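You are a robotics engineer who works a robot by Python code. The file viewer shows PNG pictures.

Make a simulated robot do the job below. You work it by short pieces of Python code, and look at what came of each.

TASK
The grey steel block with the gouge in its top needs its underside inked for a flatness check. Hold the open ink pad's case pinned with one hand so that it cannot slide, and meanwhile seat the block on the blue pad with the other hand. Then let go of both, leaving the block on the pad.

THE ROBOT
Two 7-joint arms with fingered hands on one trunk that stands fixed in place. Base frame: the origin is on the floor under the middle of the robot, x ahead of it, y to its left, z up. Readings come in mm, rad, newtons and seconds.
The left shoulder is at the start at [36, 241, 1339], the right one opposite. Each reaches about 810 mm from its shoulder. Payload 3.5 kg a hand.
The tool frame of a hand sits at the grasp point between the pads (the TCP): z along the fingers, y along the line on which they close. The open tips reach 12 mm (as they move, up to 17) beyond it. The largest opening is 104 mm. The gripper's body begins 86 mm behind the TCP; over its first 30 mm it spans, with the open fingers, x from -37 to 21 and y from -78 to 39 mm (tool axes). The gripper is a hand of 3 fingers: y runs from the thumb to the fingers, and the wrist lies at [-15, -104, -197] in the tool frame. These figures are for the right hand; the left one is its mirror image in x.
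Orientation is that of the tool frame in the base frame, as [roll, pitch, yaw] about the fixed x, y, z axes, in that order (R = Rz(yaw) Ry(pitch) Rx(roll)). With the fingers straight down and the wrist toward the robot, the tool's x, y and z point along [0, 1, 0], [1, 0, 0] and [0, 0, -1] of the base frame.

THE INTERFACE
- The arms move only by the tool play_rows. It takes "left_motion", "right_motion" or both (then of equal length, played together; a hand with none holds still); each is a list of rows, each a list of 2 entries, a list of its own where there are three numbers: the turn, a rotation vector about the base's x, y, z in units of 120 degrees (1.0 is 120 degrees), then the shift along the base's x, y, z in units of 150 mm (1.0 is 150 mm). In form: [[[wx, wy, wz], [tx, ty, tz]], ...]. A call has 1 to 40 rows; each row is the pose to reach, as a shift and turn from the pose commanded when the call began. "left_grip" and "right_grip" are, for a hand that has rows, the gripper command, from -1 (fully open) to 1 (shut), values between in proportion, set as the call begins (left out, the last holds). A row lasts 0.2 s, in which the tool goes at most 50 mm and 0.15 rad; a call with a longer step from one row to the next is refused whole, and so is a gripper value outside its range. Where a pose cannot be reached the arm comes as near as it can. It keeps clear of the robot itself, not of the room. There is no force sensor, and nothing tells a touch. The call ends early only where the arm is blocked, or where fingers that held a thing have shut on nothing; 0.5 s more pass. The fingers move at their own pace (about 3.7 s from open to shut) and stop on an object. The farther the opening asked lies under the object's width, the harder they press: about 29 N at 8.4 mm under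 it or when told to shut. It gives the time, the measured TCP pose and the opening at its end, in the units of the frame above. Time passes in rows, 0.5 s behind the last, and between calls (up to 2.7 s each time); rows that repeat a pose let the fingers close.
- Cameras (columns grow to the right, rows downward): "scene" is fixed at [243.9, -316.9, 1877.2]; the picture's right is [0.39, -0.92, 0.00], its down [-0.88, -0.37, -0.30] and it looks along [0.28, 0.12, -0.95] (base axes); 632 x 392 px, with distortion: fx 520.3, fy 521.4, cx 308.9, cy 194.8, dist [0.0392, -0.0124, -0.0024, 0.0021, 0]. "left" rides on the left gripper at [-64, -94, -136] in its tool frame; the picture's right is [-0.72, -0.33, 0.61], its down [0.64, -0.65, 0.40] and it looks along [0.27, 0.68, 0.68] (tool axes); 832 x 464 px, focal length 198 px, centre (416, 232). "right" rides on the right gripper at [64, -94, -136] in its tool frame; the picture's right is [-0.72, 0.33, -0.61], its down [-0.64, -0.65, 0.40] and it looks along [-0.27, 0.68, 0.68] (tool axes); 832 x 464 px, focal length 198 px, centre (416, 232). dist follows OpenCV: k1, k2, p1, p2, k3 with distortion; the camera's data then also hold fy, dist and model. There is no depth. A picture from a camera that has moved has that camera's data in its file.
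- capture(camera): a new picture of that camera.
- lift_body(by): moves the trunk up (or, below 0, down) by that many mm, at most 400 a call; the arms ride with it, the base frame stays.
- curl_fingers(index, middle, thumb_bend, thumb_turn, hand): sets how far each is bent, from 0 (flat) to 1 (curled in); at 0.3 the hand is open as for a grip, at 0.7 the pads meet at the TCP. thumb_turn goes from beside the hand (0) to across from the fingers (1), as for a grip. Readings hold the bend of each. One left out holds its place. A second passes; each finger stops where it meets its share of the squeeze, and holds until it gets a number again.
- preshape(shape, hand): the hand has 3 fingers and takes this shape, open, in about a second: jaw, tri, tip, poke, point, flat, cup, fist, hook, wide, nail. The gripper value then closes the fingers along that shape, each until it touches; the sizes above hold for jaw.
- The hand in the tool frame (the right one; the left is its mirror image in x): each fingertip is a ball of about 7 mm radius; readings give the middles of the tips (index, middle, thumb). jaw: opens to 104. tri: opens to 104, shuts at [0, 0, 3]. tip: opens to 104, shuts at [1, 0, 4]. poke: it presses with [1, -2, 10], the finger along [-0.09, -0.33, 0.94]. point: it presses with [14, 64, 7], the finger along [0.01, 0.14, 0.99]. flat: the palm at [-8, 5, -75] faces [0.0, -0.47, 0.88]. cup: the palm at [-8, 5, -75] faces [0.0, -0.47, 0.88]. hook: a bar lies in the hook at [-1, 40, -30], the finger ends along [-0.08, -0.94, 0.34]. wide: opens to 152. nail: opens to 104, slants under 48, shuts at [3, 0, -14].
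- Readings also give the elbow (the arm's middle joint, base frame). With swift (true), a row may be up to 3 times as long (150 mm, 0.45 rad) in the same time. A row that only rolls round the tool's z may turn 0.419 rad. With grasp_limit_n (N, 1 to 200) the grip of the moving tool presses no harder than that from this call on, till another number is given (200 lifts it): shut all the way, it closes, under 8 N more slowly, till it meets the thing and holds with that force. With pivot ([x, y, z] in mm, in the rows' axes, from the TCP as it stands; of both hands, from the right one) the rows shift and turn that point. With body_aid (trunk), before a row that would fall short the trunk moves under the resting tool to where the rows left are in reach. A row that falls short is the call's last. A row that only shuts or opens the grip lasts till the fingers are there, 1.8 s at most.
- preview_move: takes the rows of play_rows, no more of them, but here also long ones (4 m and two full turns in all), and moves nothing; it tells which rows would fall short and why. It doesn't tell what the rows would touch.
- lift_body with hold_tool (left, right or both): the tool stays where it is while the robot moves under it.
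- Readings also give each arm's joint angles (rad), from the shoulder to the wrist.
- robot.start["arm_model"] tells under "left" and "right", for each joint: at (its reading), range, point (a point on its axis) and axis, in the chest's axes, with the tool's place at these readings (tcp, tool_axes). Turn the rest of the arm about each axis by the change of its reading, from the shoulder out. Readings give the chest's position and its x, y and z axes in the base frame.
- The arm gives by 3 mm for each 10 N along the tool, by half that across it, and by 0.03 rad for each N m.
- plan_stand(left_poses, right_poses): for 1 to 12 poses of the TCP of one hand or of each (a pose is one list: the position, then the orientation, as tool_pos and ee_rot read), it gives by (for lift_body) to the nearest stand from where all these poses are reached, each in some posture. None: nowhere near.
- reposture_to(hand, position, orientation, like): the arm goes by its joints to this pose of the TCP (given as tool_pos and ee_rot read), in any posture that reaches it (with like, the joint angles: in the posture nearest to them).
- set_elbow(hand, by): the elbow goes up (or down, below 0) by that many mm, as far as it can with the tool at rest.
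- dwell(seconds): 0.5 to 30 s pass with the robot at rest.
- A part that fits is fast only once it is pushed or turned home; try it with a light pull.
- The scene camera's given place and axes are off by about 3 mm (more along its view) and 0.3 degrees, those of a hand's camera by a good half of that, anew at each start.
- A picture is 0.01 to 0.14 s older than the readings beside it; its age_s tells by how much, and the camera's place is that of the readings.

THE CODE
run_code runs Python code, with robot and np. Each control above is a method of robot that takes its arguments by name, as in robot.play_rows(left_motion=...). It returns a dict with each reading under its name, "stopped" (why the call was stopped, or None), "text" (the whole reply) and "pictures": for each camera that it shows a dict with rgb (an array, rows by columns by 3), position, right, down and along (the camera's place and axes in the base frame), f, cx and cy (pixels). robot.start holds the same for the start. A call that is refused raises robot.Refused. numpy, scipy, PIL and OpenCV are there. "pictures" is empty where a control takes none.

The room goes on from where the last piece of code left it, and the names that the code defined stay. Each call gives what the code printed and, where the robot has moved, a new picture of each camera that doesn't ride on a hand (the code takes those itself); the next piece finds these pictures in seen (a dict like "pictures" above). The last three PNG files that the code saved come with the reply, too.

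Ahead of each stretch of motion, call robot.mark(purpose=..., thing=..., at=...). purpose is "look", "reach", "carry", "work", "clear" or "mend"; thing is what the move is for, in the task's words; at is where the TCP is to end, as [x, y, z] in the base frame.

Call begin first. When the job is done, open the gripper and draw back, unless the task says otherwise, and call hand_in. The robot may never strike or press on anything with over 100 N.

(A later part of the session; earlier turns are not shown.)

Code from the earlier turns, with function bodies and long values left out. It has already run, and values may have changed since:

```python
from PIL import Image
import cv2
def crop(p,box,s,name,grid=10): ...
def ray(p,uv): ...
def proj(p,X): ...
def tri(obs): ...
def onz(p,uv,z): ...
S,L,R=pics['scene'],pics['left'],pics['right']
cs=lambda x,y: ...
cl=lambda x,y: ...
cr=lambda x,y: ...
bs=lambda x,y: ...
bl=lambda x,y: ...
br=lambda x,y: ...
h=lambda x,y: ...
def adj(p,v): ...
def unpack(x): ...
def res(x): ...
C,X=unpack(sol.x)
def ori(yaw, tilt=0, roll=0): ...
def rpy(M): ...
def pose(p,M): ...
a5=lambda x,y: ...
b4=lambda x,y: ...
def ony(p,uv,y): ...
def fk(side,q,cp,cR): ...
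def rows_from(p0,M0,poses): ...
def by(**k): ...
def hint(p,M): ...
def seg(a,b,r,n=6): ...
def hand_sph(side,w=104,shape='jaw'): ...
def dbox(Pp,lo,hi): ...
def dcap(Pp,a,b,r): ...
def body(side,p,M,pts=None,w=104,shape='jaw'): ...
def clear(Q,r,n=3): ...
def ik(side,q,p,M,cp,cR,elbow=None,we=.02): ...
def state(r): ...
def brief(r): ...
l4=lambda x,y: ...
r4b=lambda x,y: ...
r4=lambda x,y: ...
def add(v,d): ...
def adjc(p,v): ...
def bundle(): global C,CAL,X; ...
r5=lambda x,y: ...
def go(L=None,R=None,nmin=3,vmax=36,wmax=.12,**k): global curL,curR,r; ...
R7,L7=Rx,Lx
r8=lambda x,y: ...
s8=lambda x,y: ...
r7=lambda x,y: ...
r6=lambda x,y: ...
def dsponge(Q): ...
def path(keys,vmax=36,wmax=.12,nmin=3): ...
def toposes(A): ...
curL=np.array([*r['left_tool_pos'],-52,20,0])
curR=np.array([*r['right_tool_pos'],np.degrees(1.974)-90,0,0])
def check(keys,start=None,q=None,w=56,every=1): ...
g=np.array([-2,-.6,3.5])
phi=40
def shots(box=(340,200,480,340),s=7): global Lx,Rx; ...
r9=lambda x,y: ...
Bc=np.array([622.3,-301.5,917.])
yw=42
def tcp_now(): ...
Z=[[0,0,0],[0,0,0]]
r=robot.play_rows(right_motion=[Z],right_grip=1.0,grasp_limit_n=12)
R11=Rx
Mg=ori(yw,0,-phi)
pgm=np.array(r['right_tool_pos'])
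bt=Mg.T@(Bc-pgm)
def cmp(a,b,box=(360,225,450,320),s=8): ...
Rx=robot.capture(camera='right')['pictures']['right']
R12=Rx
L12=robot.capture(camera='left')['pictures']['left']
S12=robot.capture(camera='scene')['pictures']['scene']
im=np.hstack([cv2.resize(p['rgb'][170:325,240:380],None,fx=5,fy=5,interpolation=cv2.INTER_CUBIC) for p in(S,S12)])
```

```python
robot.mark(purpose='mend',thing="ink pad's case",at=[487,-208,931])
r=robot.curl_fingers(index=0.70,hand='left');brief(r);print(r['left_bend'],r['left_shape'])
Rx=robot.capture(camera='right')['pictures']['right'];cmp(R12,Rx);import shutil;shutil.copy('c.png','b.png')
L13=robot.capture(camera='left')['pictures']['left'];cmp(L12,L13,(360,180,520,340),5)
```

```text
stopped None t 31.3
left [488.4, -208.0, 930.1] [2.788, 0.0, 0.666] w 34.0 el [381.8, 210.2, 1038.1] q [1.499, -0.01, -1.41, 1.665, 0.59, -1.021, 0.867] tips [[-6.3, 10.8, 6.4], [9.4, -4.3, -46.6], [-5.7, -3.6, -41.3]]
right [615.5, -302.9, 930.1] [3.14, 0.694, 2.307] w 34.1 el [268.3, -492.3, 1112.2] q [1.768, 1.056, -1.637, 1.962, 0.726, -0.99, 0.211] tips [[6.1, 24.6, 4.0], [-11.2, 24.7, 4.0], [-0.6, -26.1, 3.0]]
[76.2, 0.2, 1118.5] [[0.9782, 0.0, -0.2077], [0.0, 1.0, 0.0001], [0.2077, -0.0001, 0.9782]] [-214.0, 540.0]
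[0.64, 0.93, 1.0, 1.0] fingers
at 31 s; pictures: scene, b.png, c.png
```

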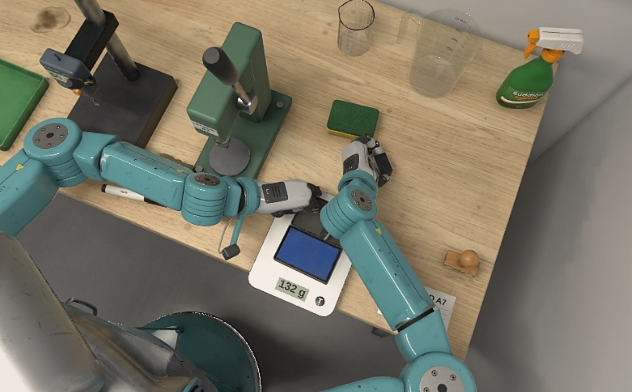

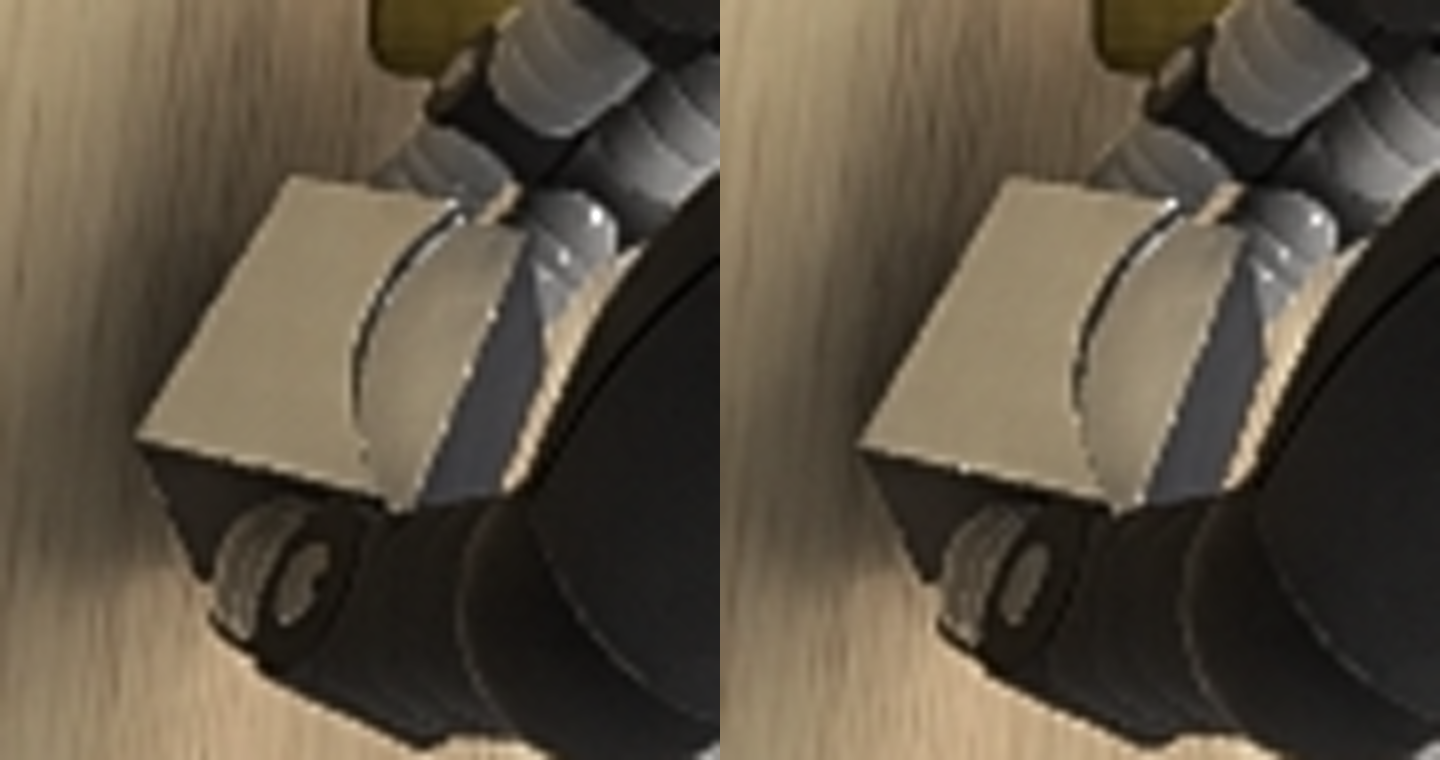

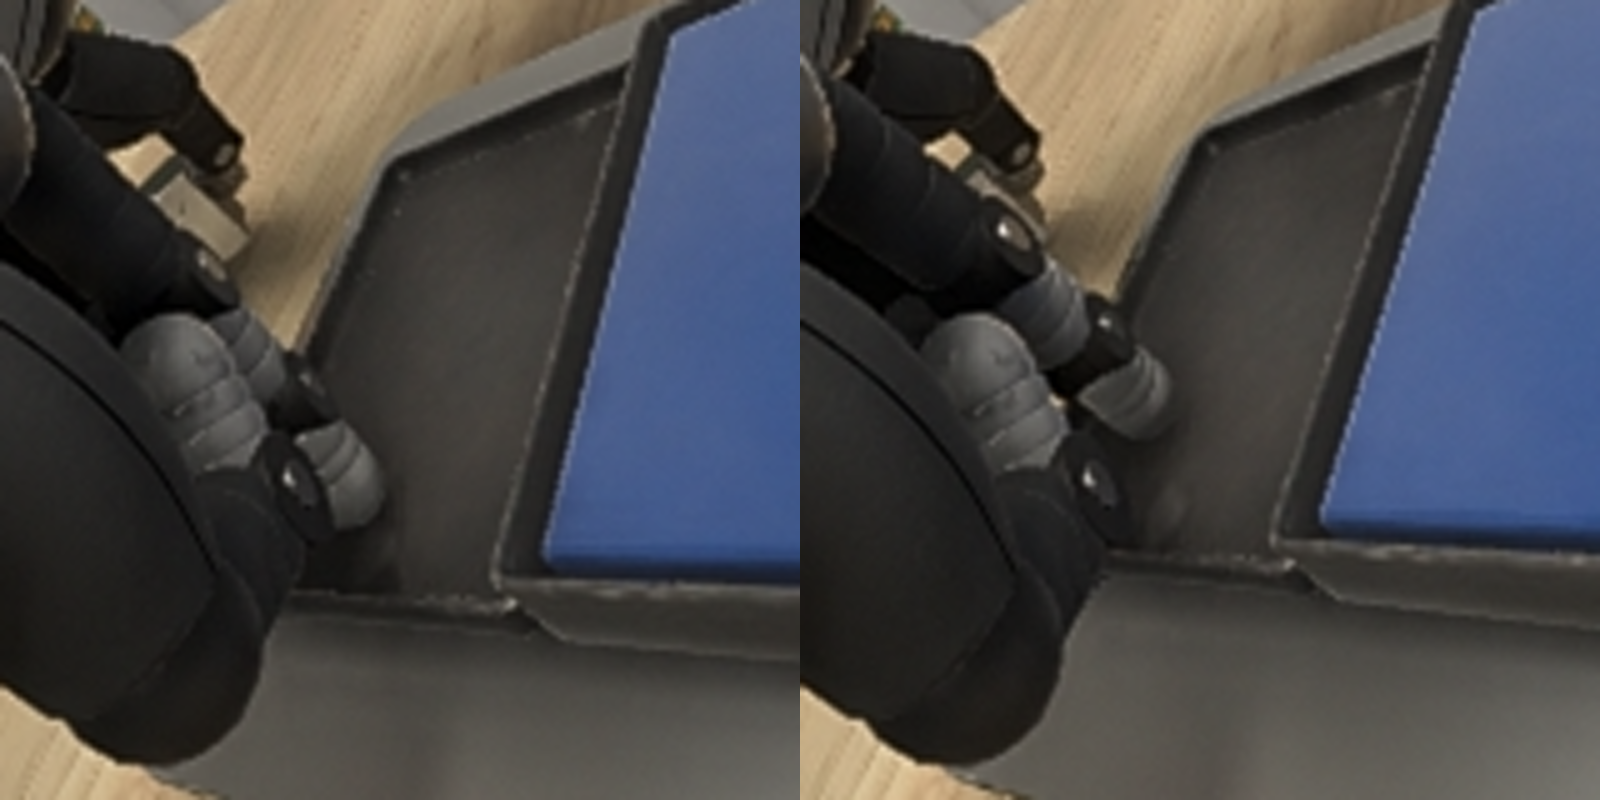

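```python
S13=seen['scene']
off=np.array(r['right_tool_pos'])-curR[:3]
b0=curR[:3]+ori(*curR[3:])@bt
b1=np.array([595,-345,915.3])-off
keys=[]
for t,z in[(.25,b0[2]+2.5),(.5,b0[2]+3),(.75,b0[2]+1.5),(.97,b1[2]+6),(1,b1[2])]:
    y_=yw+(-32-yw)*t;ro=-40+90*t;b=b0+(b1-b0)*t;b[2]=z
    keys.append([*(b-ori(y_,0,ro)@bt),y_,0,ro])
print(np.array(keys),off)
cp,cR,qL,qR=state(r);_=check(keys,w=40,every=4)
AR=path([curR]+keys,36,.135);n=len(AR)
rl=[[[0,0,0],[0,0,min(1,(i+1)/2)*10/150]] for i in range(n)]
rw=rows_from(curR[:3],ori(*curR[3:]),toposes(AR))
t=robot.preview_move(left_motion=rl,right_motion=rw)['text'];print(t,n)
if t.startswith('every row'):
    robot.mark(purpose='mend',thing='grey steel block',at=[float(v) for v in AR[-1][:3].round()])
    r=robot.play_rows(left_motion=rl,right_motion=rw);brief(r);print(r['left_bend'],r['right_bend'])
    curR=AR[-1].copy();curL[2]+=10
    shots()
```

```text
[[ 612.35 -311.96  933.93   23.5     0.    -17.5 ]
 [ 607.54 -323.38  935.45    5.      0.      5.  ]
 [ 601.3  -335.29  934.03  -13.5     0.     27.5 ]
 [ 594.65 -345.29  926.39  -29.78    0.     47.3 ]
 [ 593.69 -346.59  920.24  -32.      0.     50.  ]] [-0.91 -1.03  0.49]
[ 616. -303.  930.   40.    0.  -38.] 0.0 [ 1.77  1.05 -1.63  1.95  0.76 -1.01  0.23] [ 271. -487. 1112.] [('table', 11), ('sponge', 19), ('scale', 42)] L 25
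[ 613. -311.  934.   24.    0.  -19.] 0.0 [ 1.8   1.02 -1.56  1.79  1.07 -1.09  0.36] [ 277. -483. 1118.] [('table', 16), ('sponge', 23), ('scale', 45)] L 20
[ 608. -322.  935.    7.    0.    2.] 0.0 [ 1.76  1.08 -1.49  1.69  1.28 -1.05  0.56] [ 263. -493. 1113.] [('table', 19), ('sponge', 38), ('scale', 39)] L 57
[ 603. -333.  934.  -10.    0.   23.] 0.0 [ 1.67  1.22 -1.44  1.72  1.36 -0.87  0.87] [ 226. -514. 1103.] [('table', 15), ('scale', 34), ('sponge', 57)] L 93
[ 596. -344.  929.  -27.    0.   44.] 0.0 [ 1.51  1.38 -1.45  1.87  1.13 -0.53  1.45] [ 177. -531. 1095.] [('table', 7), ('scale', 27), ('stamp', 55)] L 113
[ 594. -347.  920.  -32.    0.   50.] 0.0 [ 1.41  1.42 -1.43  1.91  0.87 -0.43  1.78] [ 167. -534. 1091.] [('table', -2), ('scale', 21), ('stamp', 48)] L 114
every row is in reach
left fingertips at the last pose, as now bent (base frame): [[488.0, -222.0, 938.0], [482.0, -186.0, 983.0], [472.0, -198.0, 978.0]]
right fingertips at the last pose, as now bent (base frame): [[618.0, -354.0, 922.0], [613.0, -363.0, 909.0], [573.0, -331.0, 918.0]] 17
stopped None t 35.2
left [487.0, -207.4, 940.1] [2.788, 0.0, 0.666] w 33.6 el [386.2, 208.0, 1041.6] q [1.511, -0.012, -1.396, 1.67, 0.609, -1.035, 0.862] tips [[-9.0, 10.0, 6.0], [9.4, -4.3, -46.6], [-5.7, -3.6, -41.3]]
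right [593.9, -348.1, 919.6] [3.141, -0.872, 1.013] w 33.3 el [164.8, -532.2, 1088.8] q [1.372, 1.408, -1.389, 1.901, 0.866, -0.429, 1.768] tips [[6.1, 24.6, 4.0], [-11.2, 24.7, 4.0], [-0.6, -26.1, 3.0]]
[73.9, -0.4, 1119.5] [[0.9784, 0.0, -0.2067], [0.0, 1.0, 0.0001], [0.2067, -0.0001, 0.9784]] [-214.0, 540.0]
[0.65, 0.93, 1.0, 1.0] [0.57, 0.56, 0.57, 1.0]
at 35 s; pictures: scene, a.png, b.png
```

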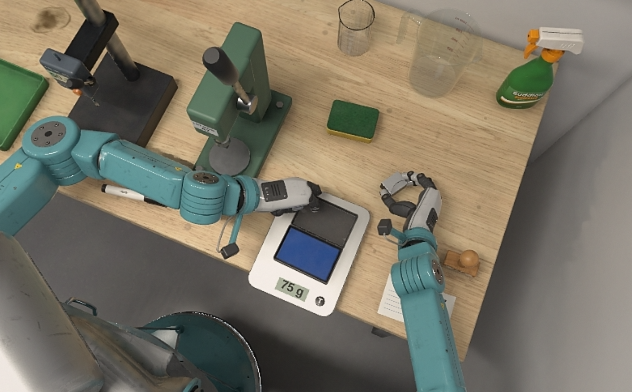

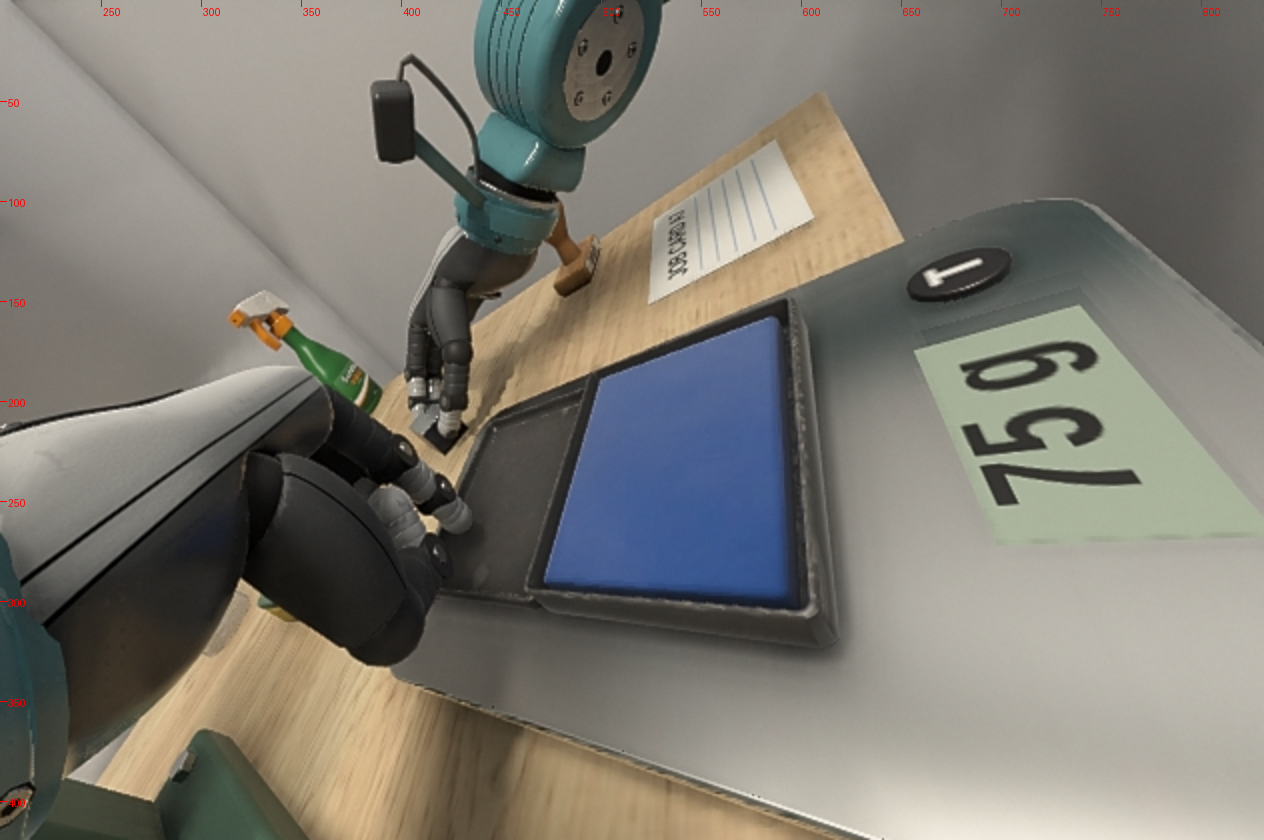

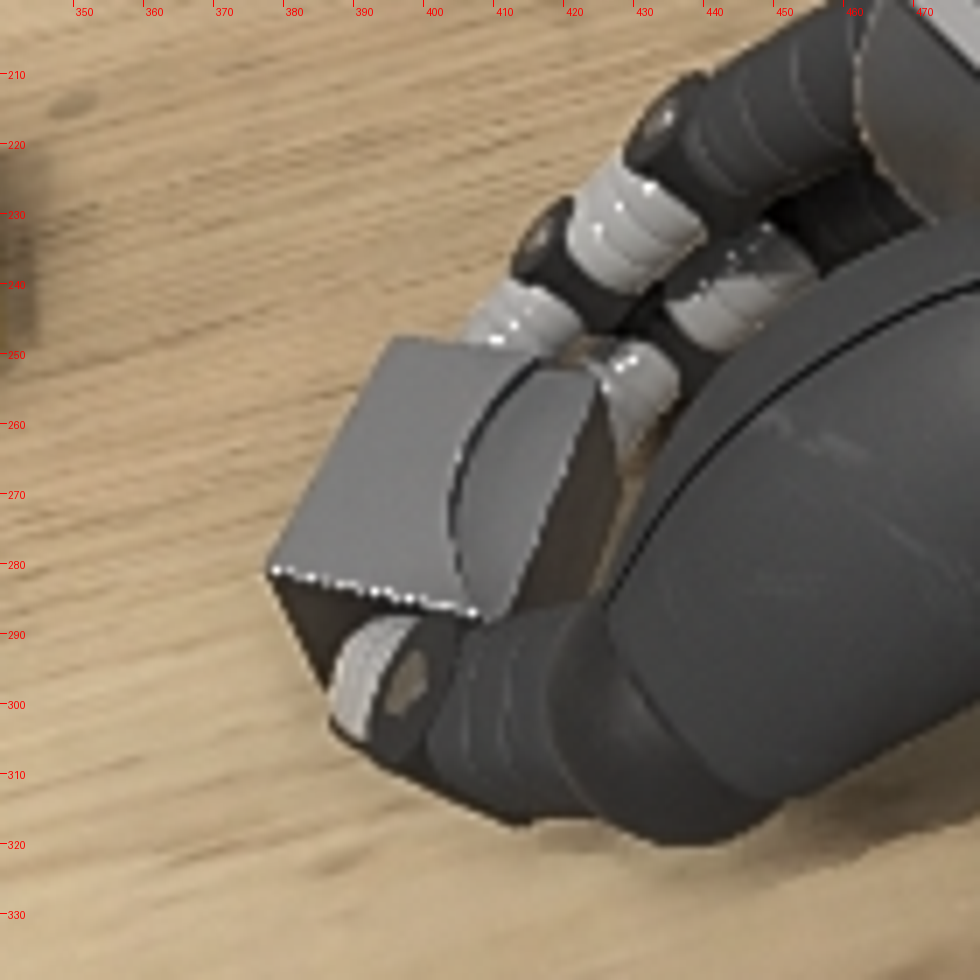

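```python
L14,R14=Lx,Rx
L14c=adjc(L14,CAL['L']);la=lambda x,y:(200+x/2,y/2)
for k,a in[('blue FL',(544,580)),('blue FR',(599,380)),('blue NR',(777,316)),('blue NL',(787,597)),('disp FL',(997,541)),('disp FR',(915,351))]:
    w=onz(L14c,la(*a),X[k][2]);print(k,w,w-X[k])
bnow=np.array(r['right_tool_pos'])+ori(*curR[3:])@bt;print(bnow)
r=robot.play_rows(right_motion=[Z],right_grip=-.12);brief(r)
Rx=robot.capture(camera='right')['pictures']['right'];crop(Rx,(340,200,480,340),7,'b.png',10)
```

```text
blue FL [ 438.21 -194.19  930.73] [ 3.97 -3.15  0.  ]
blue FR [ 434.46 -292.18  930.73] [ 0.42 -1.87  0.  ]
blue NR [ 371.91 -288.44  930.73] [0.13 1.47 0.  ]
blue NL [ 376.97 -190.74  930.73] [ 5.19 -0.78  0.  ]
disp FL [ 347.98 -209.67  917.81] [0.77 0.59 0.  ]
disp FR [ 347.85 -268.2   917.81] [0.89 2.01 0.  ]
[ 596.12 -345.48  914.17]
stopped None t 36.5
left [486.8, -207.4, 940.2] [2.788, 0.0, 0.666] w 33.6 el [386.3, 205.9, 1041.4] q [1.511, -0.012, -1.396, 1.67, 0.607, -1.035, 0.862] tips [[-9.0, 10.0, 6.0], [9.4, -4.3, -46.6], [-5.7, -3.6, -41.3]]
right [594.3, -348.1, 919.9] [3.14, -0.871, 1.015] w 59.9 el [167.8, -534.1, 1087.1] q [1.374, 1.407, -1.389, 1.899, 0.871, -0.431, 1.763] tips [[5.4, 35.7, 3.8], [-10.7, 36.5, 3.2], [-0.8, -37.4, 4.0]]
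[73.8, -0.3, 1119.5] [[0.9784, 0.0, -0.2066], [0.0, 1.0, 0.0], [0.2066, 0.0, 0.9784]] [-214.0, 540.0]
at 37 s; pictures: scene, b.png
```

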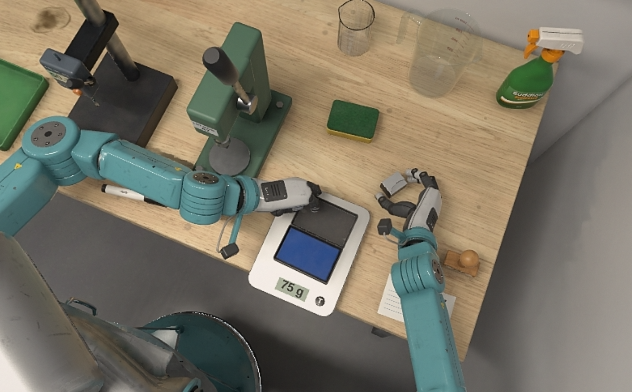

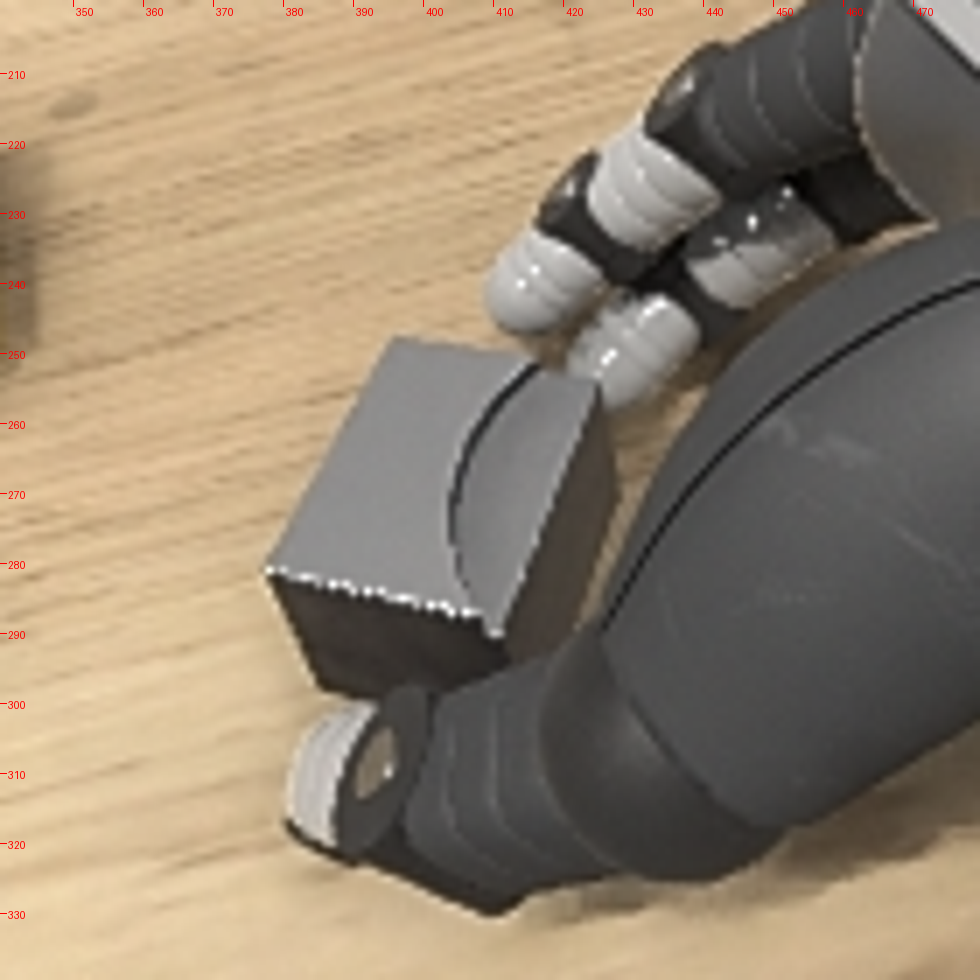

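```python
R15=Rx;R15c=adjc(R15,CAL['R'])
cs4=np.array([onz(R15c,r9(*a),z) for a,z in[((264,570),928),((395,335),928),((603,380),925.5),((498,637),925.5)]]);print(cs4,cs4.mean(0))
d=cs4[1]-cs4[0]+cs4[2]-cs4[3];yb=np.degrees(np.arctan2(d[1],d[0]));print(yb,onz(R15c,r9(318,688),902))
B2=cs4.mean(0);y2=yb+90
pg=np.array([B2[0],B2[1],916.5])-ori(y2)@g
keys=[[*(curR[:3]+[0,0,22]),-32,0,44],[*(curR[:3]+[0,0,33]),-20,0,36],[pg[0],pg[1],954,y2-20,0,6],[pg[0],pg[1],946,y2,0,0]]
cp,cR,qL,qR=state(r);_=check(keys,every=3)
if abs(yb+32)<6:
    robot.mark(purpose='mend',thing='grey steel block',at=[float(v) for v in pg.round()])
    go(R=keys,wmax=.135);shots()
```

```text
[[ 587.29 -318.82  928.  ]
 [ 621.31 -340.05  928.  ]
 [ 604.79 -365.76  925.5 ]
 [ 570.81 -344.26  925.5 ]] [ 596.05 -342.23  926.75]
-32.149278870769585 [ 586.98 -318.67  902.  ]
[ 594. -347.  930.  -32.    0.   48.] 0.0 [ 1.42  1.4  -1.38  1.91  0.94 -0.51  1.7 ] [ 169. -533. 1093.] [('table', 9), ('scale', 21), ('case', 48)] L 111
[ 594. -347.  953.  -20.    0.   36.] 0.0 [ 1.55  1.34 -1.34  1.8   1.35 -0.73  1.1 ] [ 189. -528. 1100.] [('table', 32), ('scale', 32), ('case', 53)] L 112
[ 594. -345.  954.   -3.    0.   26.] 0.0 [ 1.6   1.24 -1.31  1.64  1.59 -0.89  0.58] [ 216. -517. 1100.] [('scale', 32), ('table', 34), ('case', 57)] L 119
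[ 594. -343.  954.   14.    0.   17.] 0.0 [ 1.63  1.15 -1.29  1.52  1.69 -1.04  0.16] [ 241. -505. 1101.] [('table', 36), ('scale', 37), ('sponge', 60)] L 126
[ 595. -341.  954.   32.    0.    8.] 0.0 [ 1.65  1.08 -1.27  1.42  1.76 -1.14 -0.22] [ 260. -494. 1102.] [('table', 37), ('scale', 44), ('sponge', 56)] L 136
[ 595. -341.  950.   51.    0.    2.] 0.0 [ 1.64  1.02 -1.24  1.32  1.84 -1.24 -0.63] [ 274. -484. 1099.] [('table', 33), ('scale', 52), ('sponge', 54)] L 120
[ 595. -341.  946.   58.    0.    0.] 0.0 [ 1.63  1.   -1.23  1.28  1.87 -1.28 -0.78] [ 279. -480. 1097.] [('table', 30), ('sponge', 52), ('scale', 55)] L 112
stopped None t 40.1
left [486.8, -207.5, 940.1] [2.788, 0.0, 0.666] w 33.6 el [386.9, 208.8, 1042.0] q [1.51, -0.012, -1.398, 1.669, 0.607, -1.033, 0.862] tips [[-9.0, 10.0, 6.0], [9.4, -4.3, -46.6], [-5.7, -3.6, -41.3]]
right [595.9, -340.8, 944.6] [3.133, 0.002, 2.582] w 60.4 el [277.6, -481.2, 1104.1] q [1.655, 1.009, -1.283, 1.285, 1.906, -1.251, -0.792] tips [[5.4, 35.7, 3.8], [-10.7, 36.5, 3.2], [0.2, -38.1, 3.7]]
[73.6, -0.4, 1120.0] [[0.9785, 0.0, -0.2061], [0.0, 1.0, 0.0001], [0.2061, -0.0001, 0.9785]] [-214.0, 540.0]
at 40 s; pictures: scene, a.png, b.png
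```

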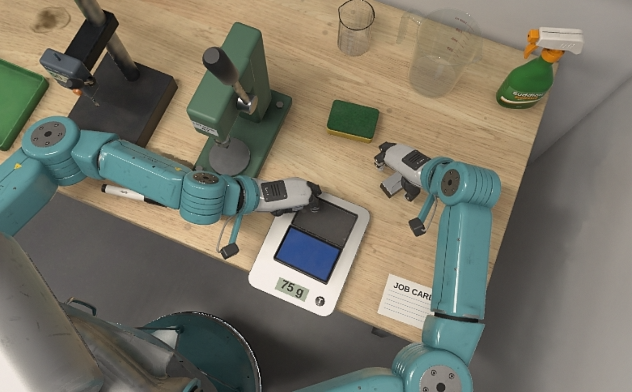

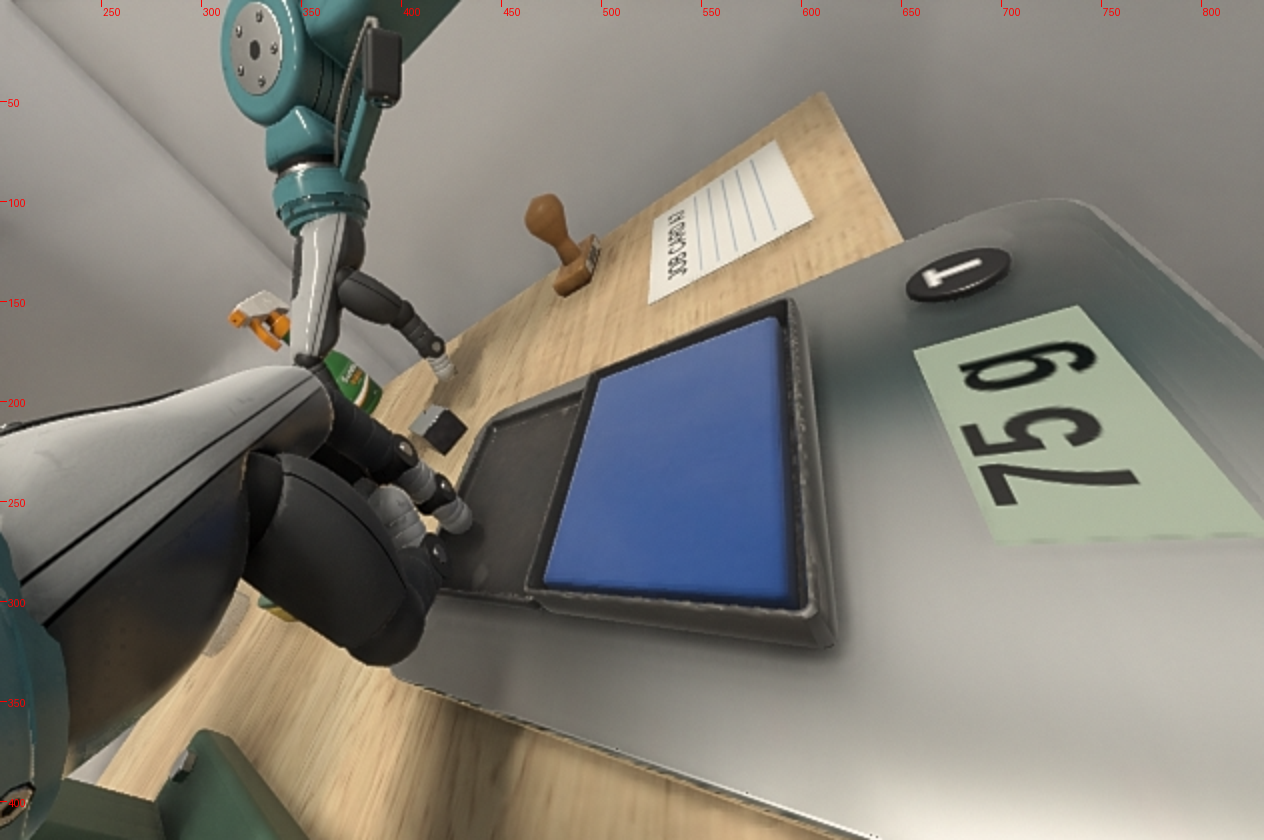

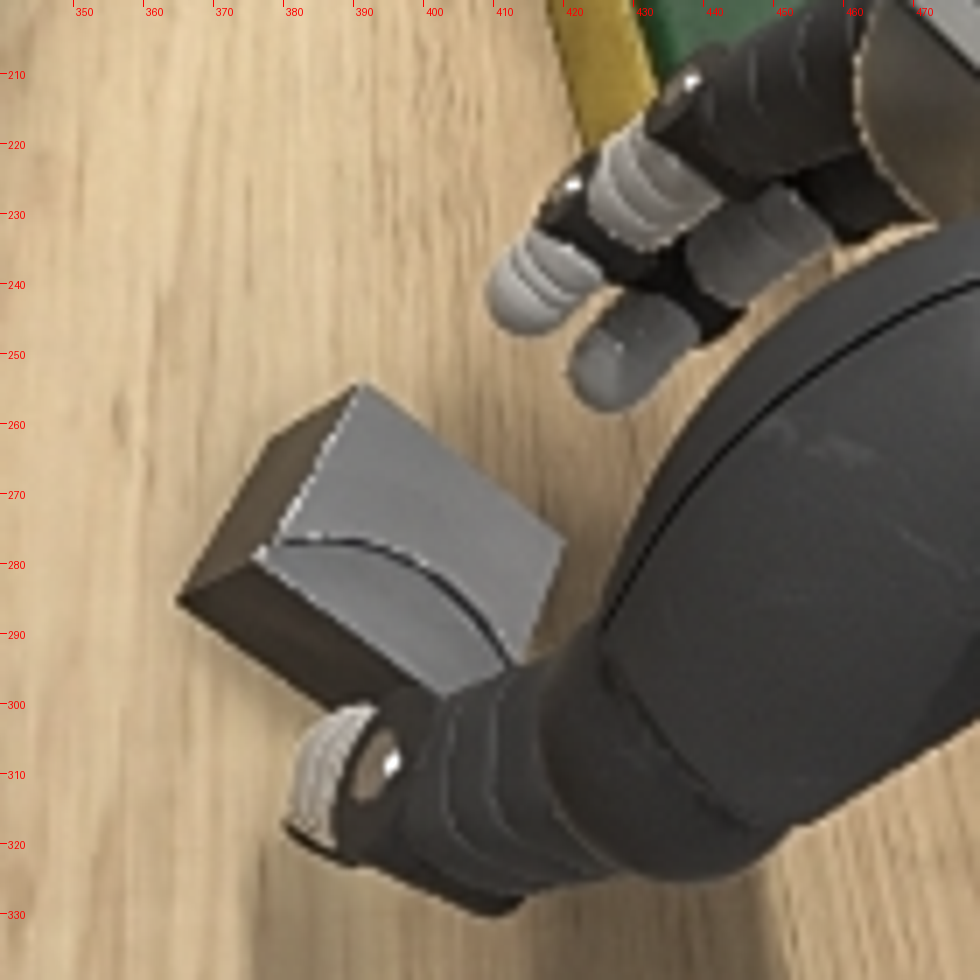

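```python
R16c=adjc(Rx,CAL['R'])
c3=np.array([onz(R16c,r9(*a),z) for a,z in[((252,556),925.5),((362,380),928),((567,540),928),((173,601),902)]]);print(c3)
B3=(c3[0]+c3[2])/2;print(B3,B2)
assert np.linalg.norm((B3-B2)[:2])<4
B3=.7*B3+.3*B2
pg=np.array([B3[0],B3[1],916])-ori(y2)@np.array([-1.5,-.8,3.5])
robot.mark(purpose='reach',thing="ink pad's case and grey steel block",at=[float(v) for v in pg.round()])
go(L=[curL+[0,0,-11.5,0,0,0]],R=[[*pg,y2,0,0]],nmin=5,right_grip=0.0)
r=robot.play_rows(right_motion=[Z],right_grip=1.0,grasp_limit_n=12);brief(r);print(r['left_bend'],r['right_bend'])
shots()
```

```text
[[ 570.44 -345.33  925.5 ]
 [ 586.99 -320.02  928.  ]
 [ 621.66 -340.74  928.  ]
 [ 570.69 -345.8   902.  ]]
[ 596.05 -343.03  926.75] [ 596.05 -342.23  926.75]
stopped None t 41.3
left [488.6, -208.5, 930.6] [2.786, 0.0, 0.666] w 33.4 el [383.6, 211.2, 1035.9] q [1.491, -0.01, -1.408, 1.663, 0.586, -1.018, 0.862] tips [[-9.4, 9.7, 5.1], [9.4, -4.3, -46.6], [-5.7, -3.6, -41.3]]
right [596.3, -342.4, 918.4] [3.137, 0.003, 2.581] w 52.4 el [277.8, -479.4, 1090.3] q [1.595, 1.005, -1.281, 1.278, 1.901, -1.204, -0.824] tips [[6.0, 33.0, 4.1], [-10.8, 32.9, 4.2], [0.0, -33.7, 2.9]]
[73.6, -0.7, 1122.1] [[0.9786, 0.0, -0.2059], [0.0, 1.0, -0.0001], [0.2059, 0.0001, 0.9786]] [-214.0, 540.0]
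stopped None t 42.9
left [488.5, -208.6, 930.6] [2.786, 0.001, 0.666] w 33.4 el [383.6, 211.2, 1035.9] q [1.491, -0.01, -1.408, 1.663, 0.585, -1.018, 0.862] tips [[-9.4, 9.7, 5.1], [9.4, -4.3, -46.6], [-5.7, -3.6, -41.3]]
right [596.2, -342.1, 918.4] [3.137, 0.003, 2.581] w 25.9 el [277.8, -479.4, 1090.3] q [1.595, 1.007, -1.281, 1.279, 1.901, -1.203, -0.822] tips [[6.3, 18.1, 3.9], [-10.7, 19.3, 4.1], [0.0, -21.8, 3.1]]
[73.6, -0.7, 1122.0] [[0.9786, 0.0, -0.206], [0.0, 1.0, -0.0001], [0.206, 0.0001, 0.9786]] [-214.0, 540.0]
[0.65, 0.93, 1.0, 1.0] [0.62, 0.61, 0.59, 1.0]
at 43 s; pictures: scene, a.png, b.png
```

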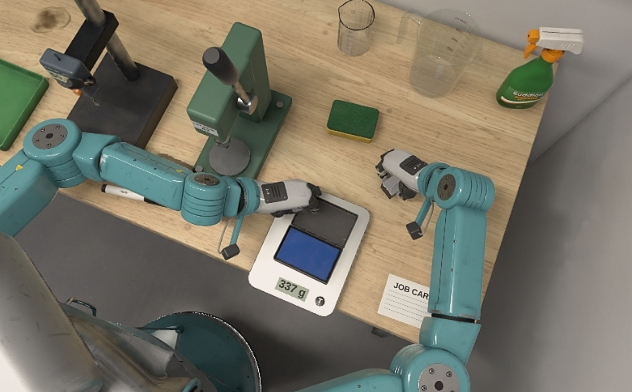

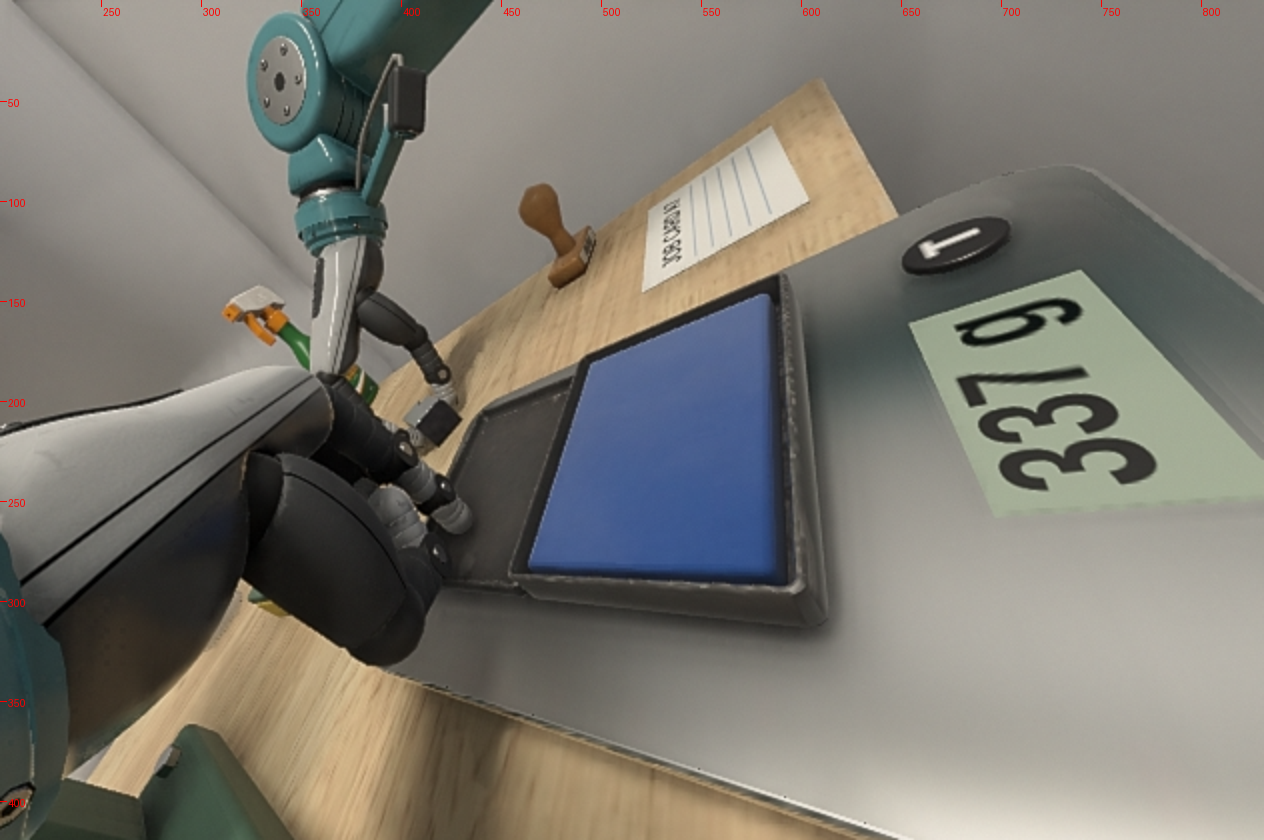

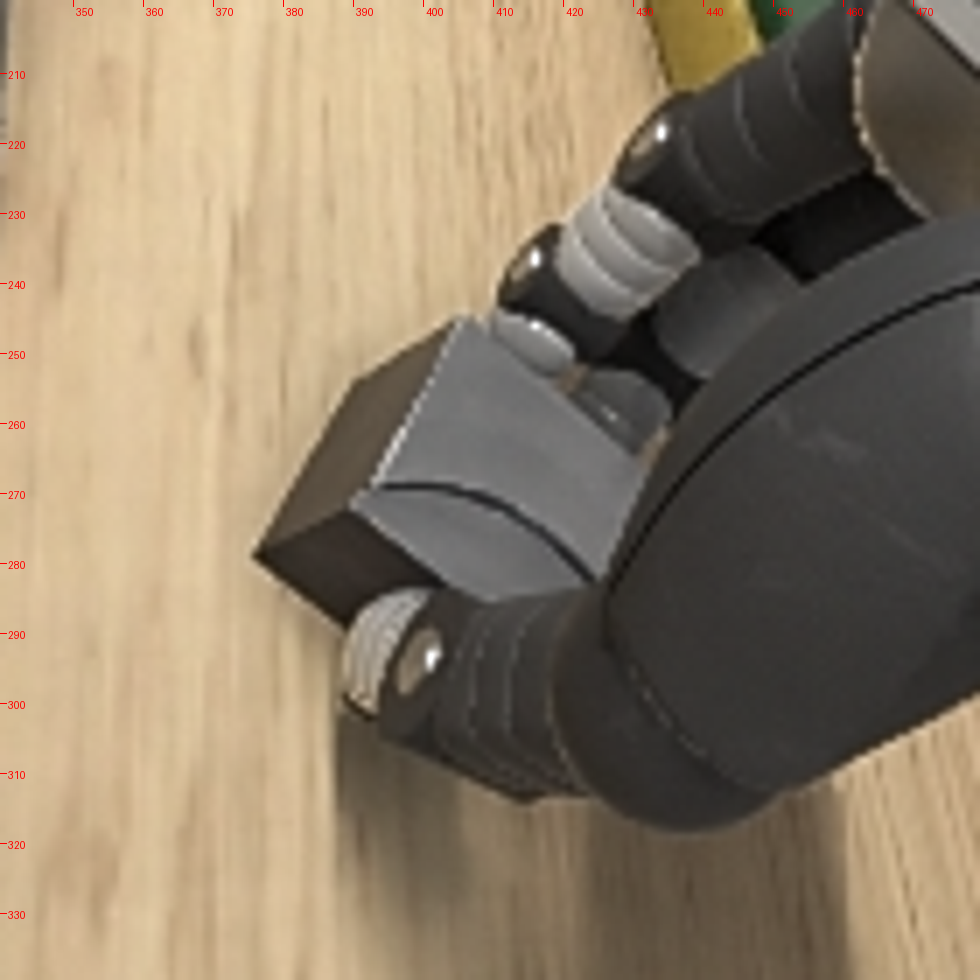

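```python
R17,L17=Rx,Lx
pgm=np.array(r['right_tool_pos']);bt=ori(y2).T@(np.array([B3[0],B3[1],902])-pgm);print('underside centre in tool',bt)
robot.mark(purpose='carry',thing='grey steel block',at=[405,-252,947])
go(L=[curL+[0,0,-2.5,0,0,0]],R=[curR+[0,0,12,0,0,0]],nmin=3);print(r['left_bend'],r['right_bend'])
shots();cmp(R17,Rx)
```

```text
underside centre in tool [-0.24 -0.67 16.4 ]
stopped None t 43.9
left [487.9, -208.0, 929.8] [2.779, 0.0, 0.665] w 33.3 el [380.0, 208.7, 1035.6] q [1.485, -0.01, -1.408, 1.665, 0.576, -1.016, 0.866] tips [[-8.1, 8.6, 4.1], [9.4, -4.3, -46.6], [-5.7, -3.6, -41.3]]
right [594.5, -340.5, 932.0] [3.136, 0.002, 2.581] w 25.1 el [278.4, -481.0, 1094.6] q [1.618, 1.007, -1.271, 1.285, 1.897, -1.23, -0.803] tips [[6.3, 18.1, 3.9], [-10.7, 19.3, 4.1], [0.0, -21.8, 3.1]]
[73.4, -0.4, 1122.1] [[0.9786, -0.0001, -0.2058], [0.0, 1.0, -0.0004], [0.2058, 0.0004, 0.9786]] [-214.0, 540.0]
[0.66, 0.93, 1.0, 1.0] [0.62, 0.61, 0.59, 1.0]
at 44 s; pictures: scene, a.png, b.png, c.png
```

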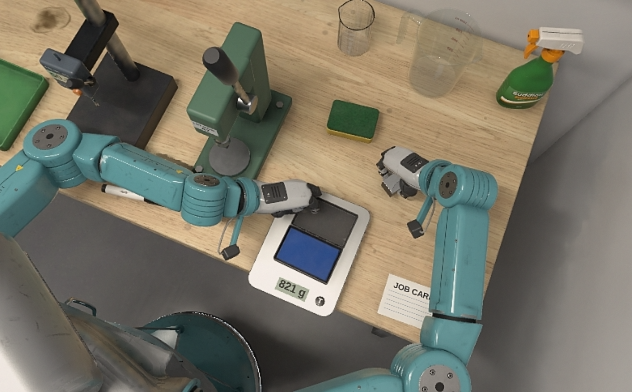

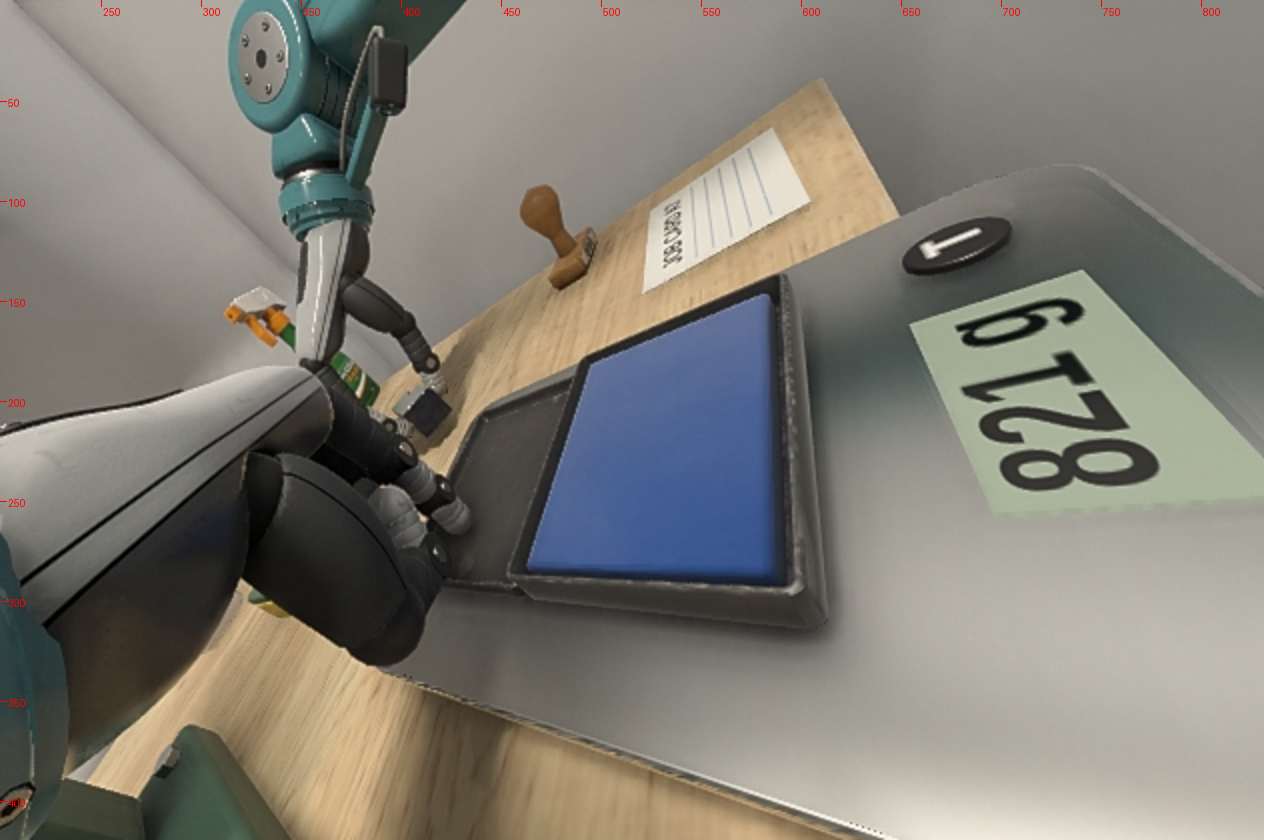

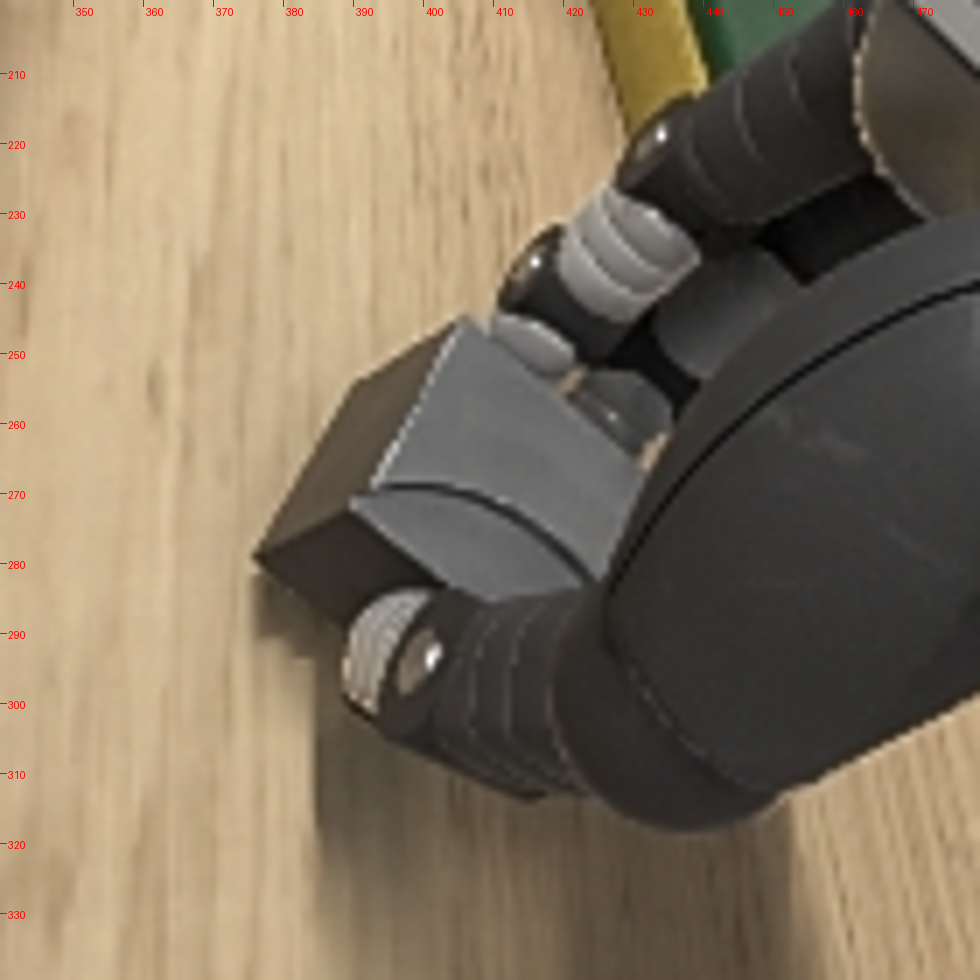

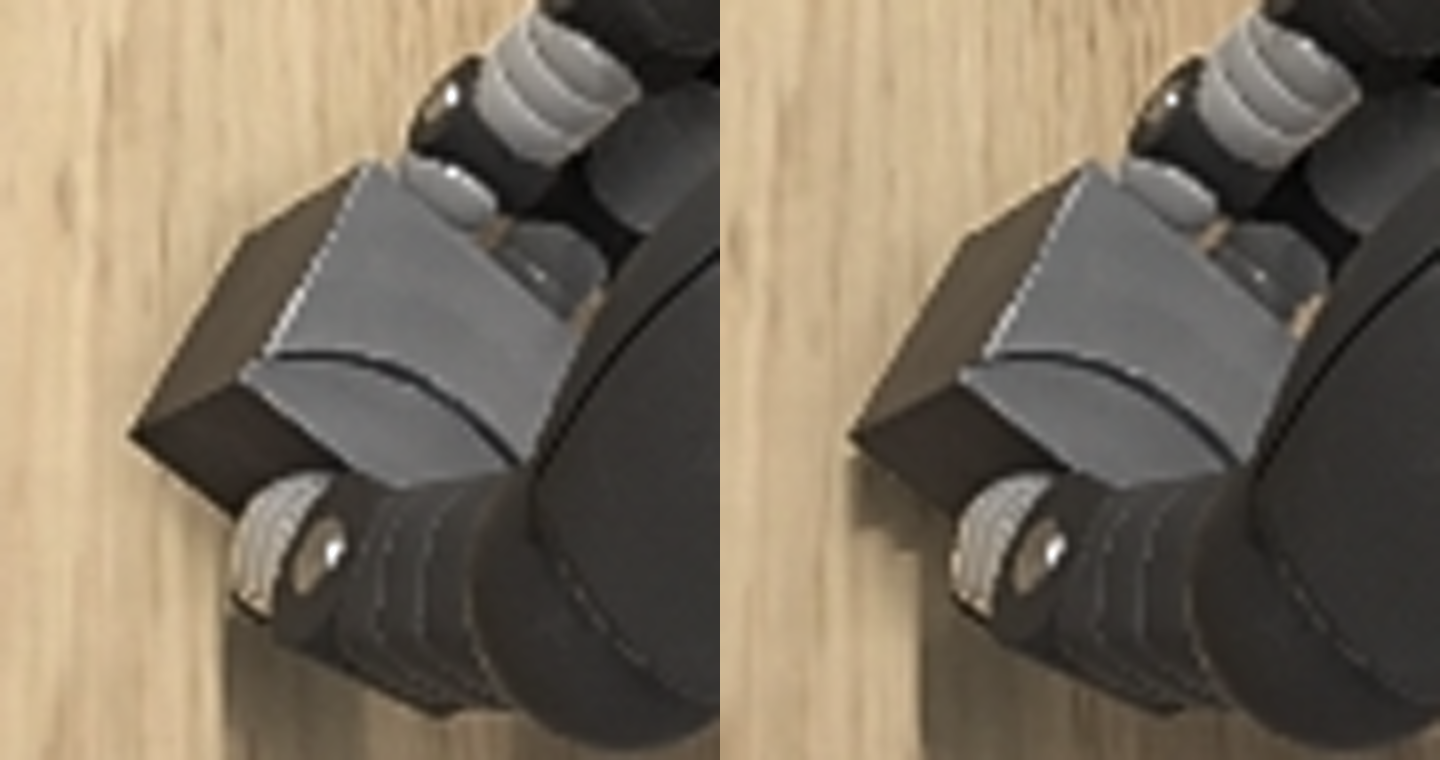

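```python
keys=[[580,-342,958,60,0,0],[520,-340,969,70,0,0],[450,-320,969,81,0,0],[412,-280,966,87,0,0],[404.5,-252,959,87.5,0,0]]
cp,cR,qL,qR=state(r)
QL,rL=body('left',np.array(r['left_tool_pos']),ori(-52,20),fk('left',qL,cp,cR)[2],shape='poke')
_=check(keys,w=35)
go(R=keys,vmax=24);print(r['left_bend'],r['right_bend'])
shots((250,150,520,400),4);cmp(R17,Rx)
```

```text
[ 591. -342.  944.   58.    0.    0.] 0.0 [ 1.64  1.01 -1.27  1.3   1.9  -1.26 -0.8 ] [ 275. -482. 1101.] [('table', 27), ('scale', 50), ('sponge', 62)] L 108
[ 573. -342.  961.   61.    0.    0.] 0.0 [ 1.66  1.06 -1.25  1.36  1.92 -1.3  -0.8 ] [ 265. -490. 1107.] [('table', 44), ('scale', 49), ('case', 64)] L 96
[ 539. -341.  968.   67.    0.    0.] 0.0 [ 1.65  1.14 -1.24  1.48  1.98 -1.34 -0.84] [ 244. -503. 1108.] [('scale', 37), ('case', 38), ('table', 51)] L 74
[ 504. -338.  969.   73.    0.    0.] 0.0 [ 1.64  1.22 -1.23  1.6   2.03 -1.37 -0.89] [ 223. -515. 1109.] [('case', 27), ('scale', 37), ('table', 52)] L 54
[ 471. -329.  969.   78.    0.    0.] 0.0 [ 1.62  1.29 -1.22  1.73  2.07 -1.37 -0.92] [ 204. -523. 1111.] [('case', 24), ('scale', 37), ('table', 52)] L 44
[ 439. -313.  969.   83.    0.    0.] 0.0 [ 1.61  1.34 -1.22  1.86  2.1  -1.37 -0.93] [ 189. -528. 1112.] [('case', 23), ('scale', 37), ('table', 52)] L 36
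[ 416. -288.  967.   87.    0.    0.] 0.0 [ 1.61  1.35 -1.22  1.98  2.11 -1.34 -0.9 ] [ 186. -529. 1112.] [('case', 21), ('scale', 34), ('table', 50)] L 28
[ 407. -264.  963.   87.    0.    0.] 0.0 [ 1.6   1.33 -1.23  2.05  2.08 -1.3  -0.83] [ 191. -527. 1111.] [('case', 16), ('scale', 30), ('table', 46)] L 24
[ 404. -252.  959.   88.    0.    0.] 0.0 [ 1.6   1.31 -1.23  2.08  2.06 -1.27 -0.8 ] [ 197. -526. 1109.] [('case', 12), ('scale', 26), ('table', 42)] L 19
stopped None t 46.9
left [487.5, -208.3, 929.7] [2.779, 0.002, 0.665] w 33.4 el [386.0, 208.7, 1033.7] q [1.485, -0.01, -1.407, 1.665, 0.576, -1.018, 0.867] tips [[-8.0, 10.5, 4.5], [9.4, -4.3, -46.6], [-5.7, -3.6, -41.3]]
right [403.4, -251.8, 957.5] [3.14, -0.001, 3.093] w 25.1 el [195.4, -526.8, 1111.9] q [1.623, 1.319, -1.257, 2.082, 2.07, -1.264, -0.798] tips [[6.3, 18.1, 3.9], [-10.7, 19.3, 4.1], [0.0, -21.8, 3.1]]
[73.7, -0.5, 1121.6] [[0.9785, -0.0001, -0.2064], [0.0, 1.0, -0.0004], [0.2064, 0.0003, 0.9785]] [-214.0, 540.0]
[0.65, 0.93, 1.0, 1.0] [0.62, 0.61, 0.59, 1.0]
at 47 s; pictures: scene, a.png, b.png, c.png
```

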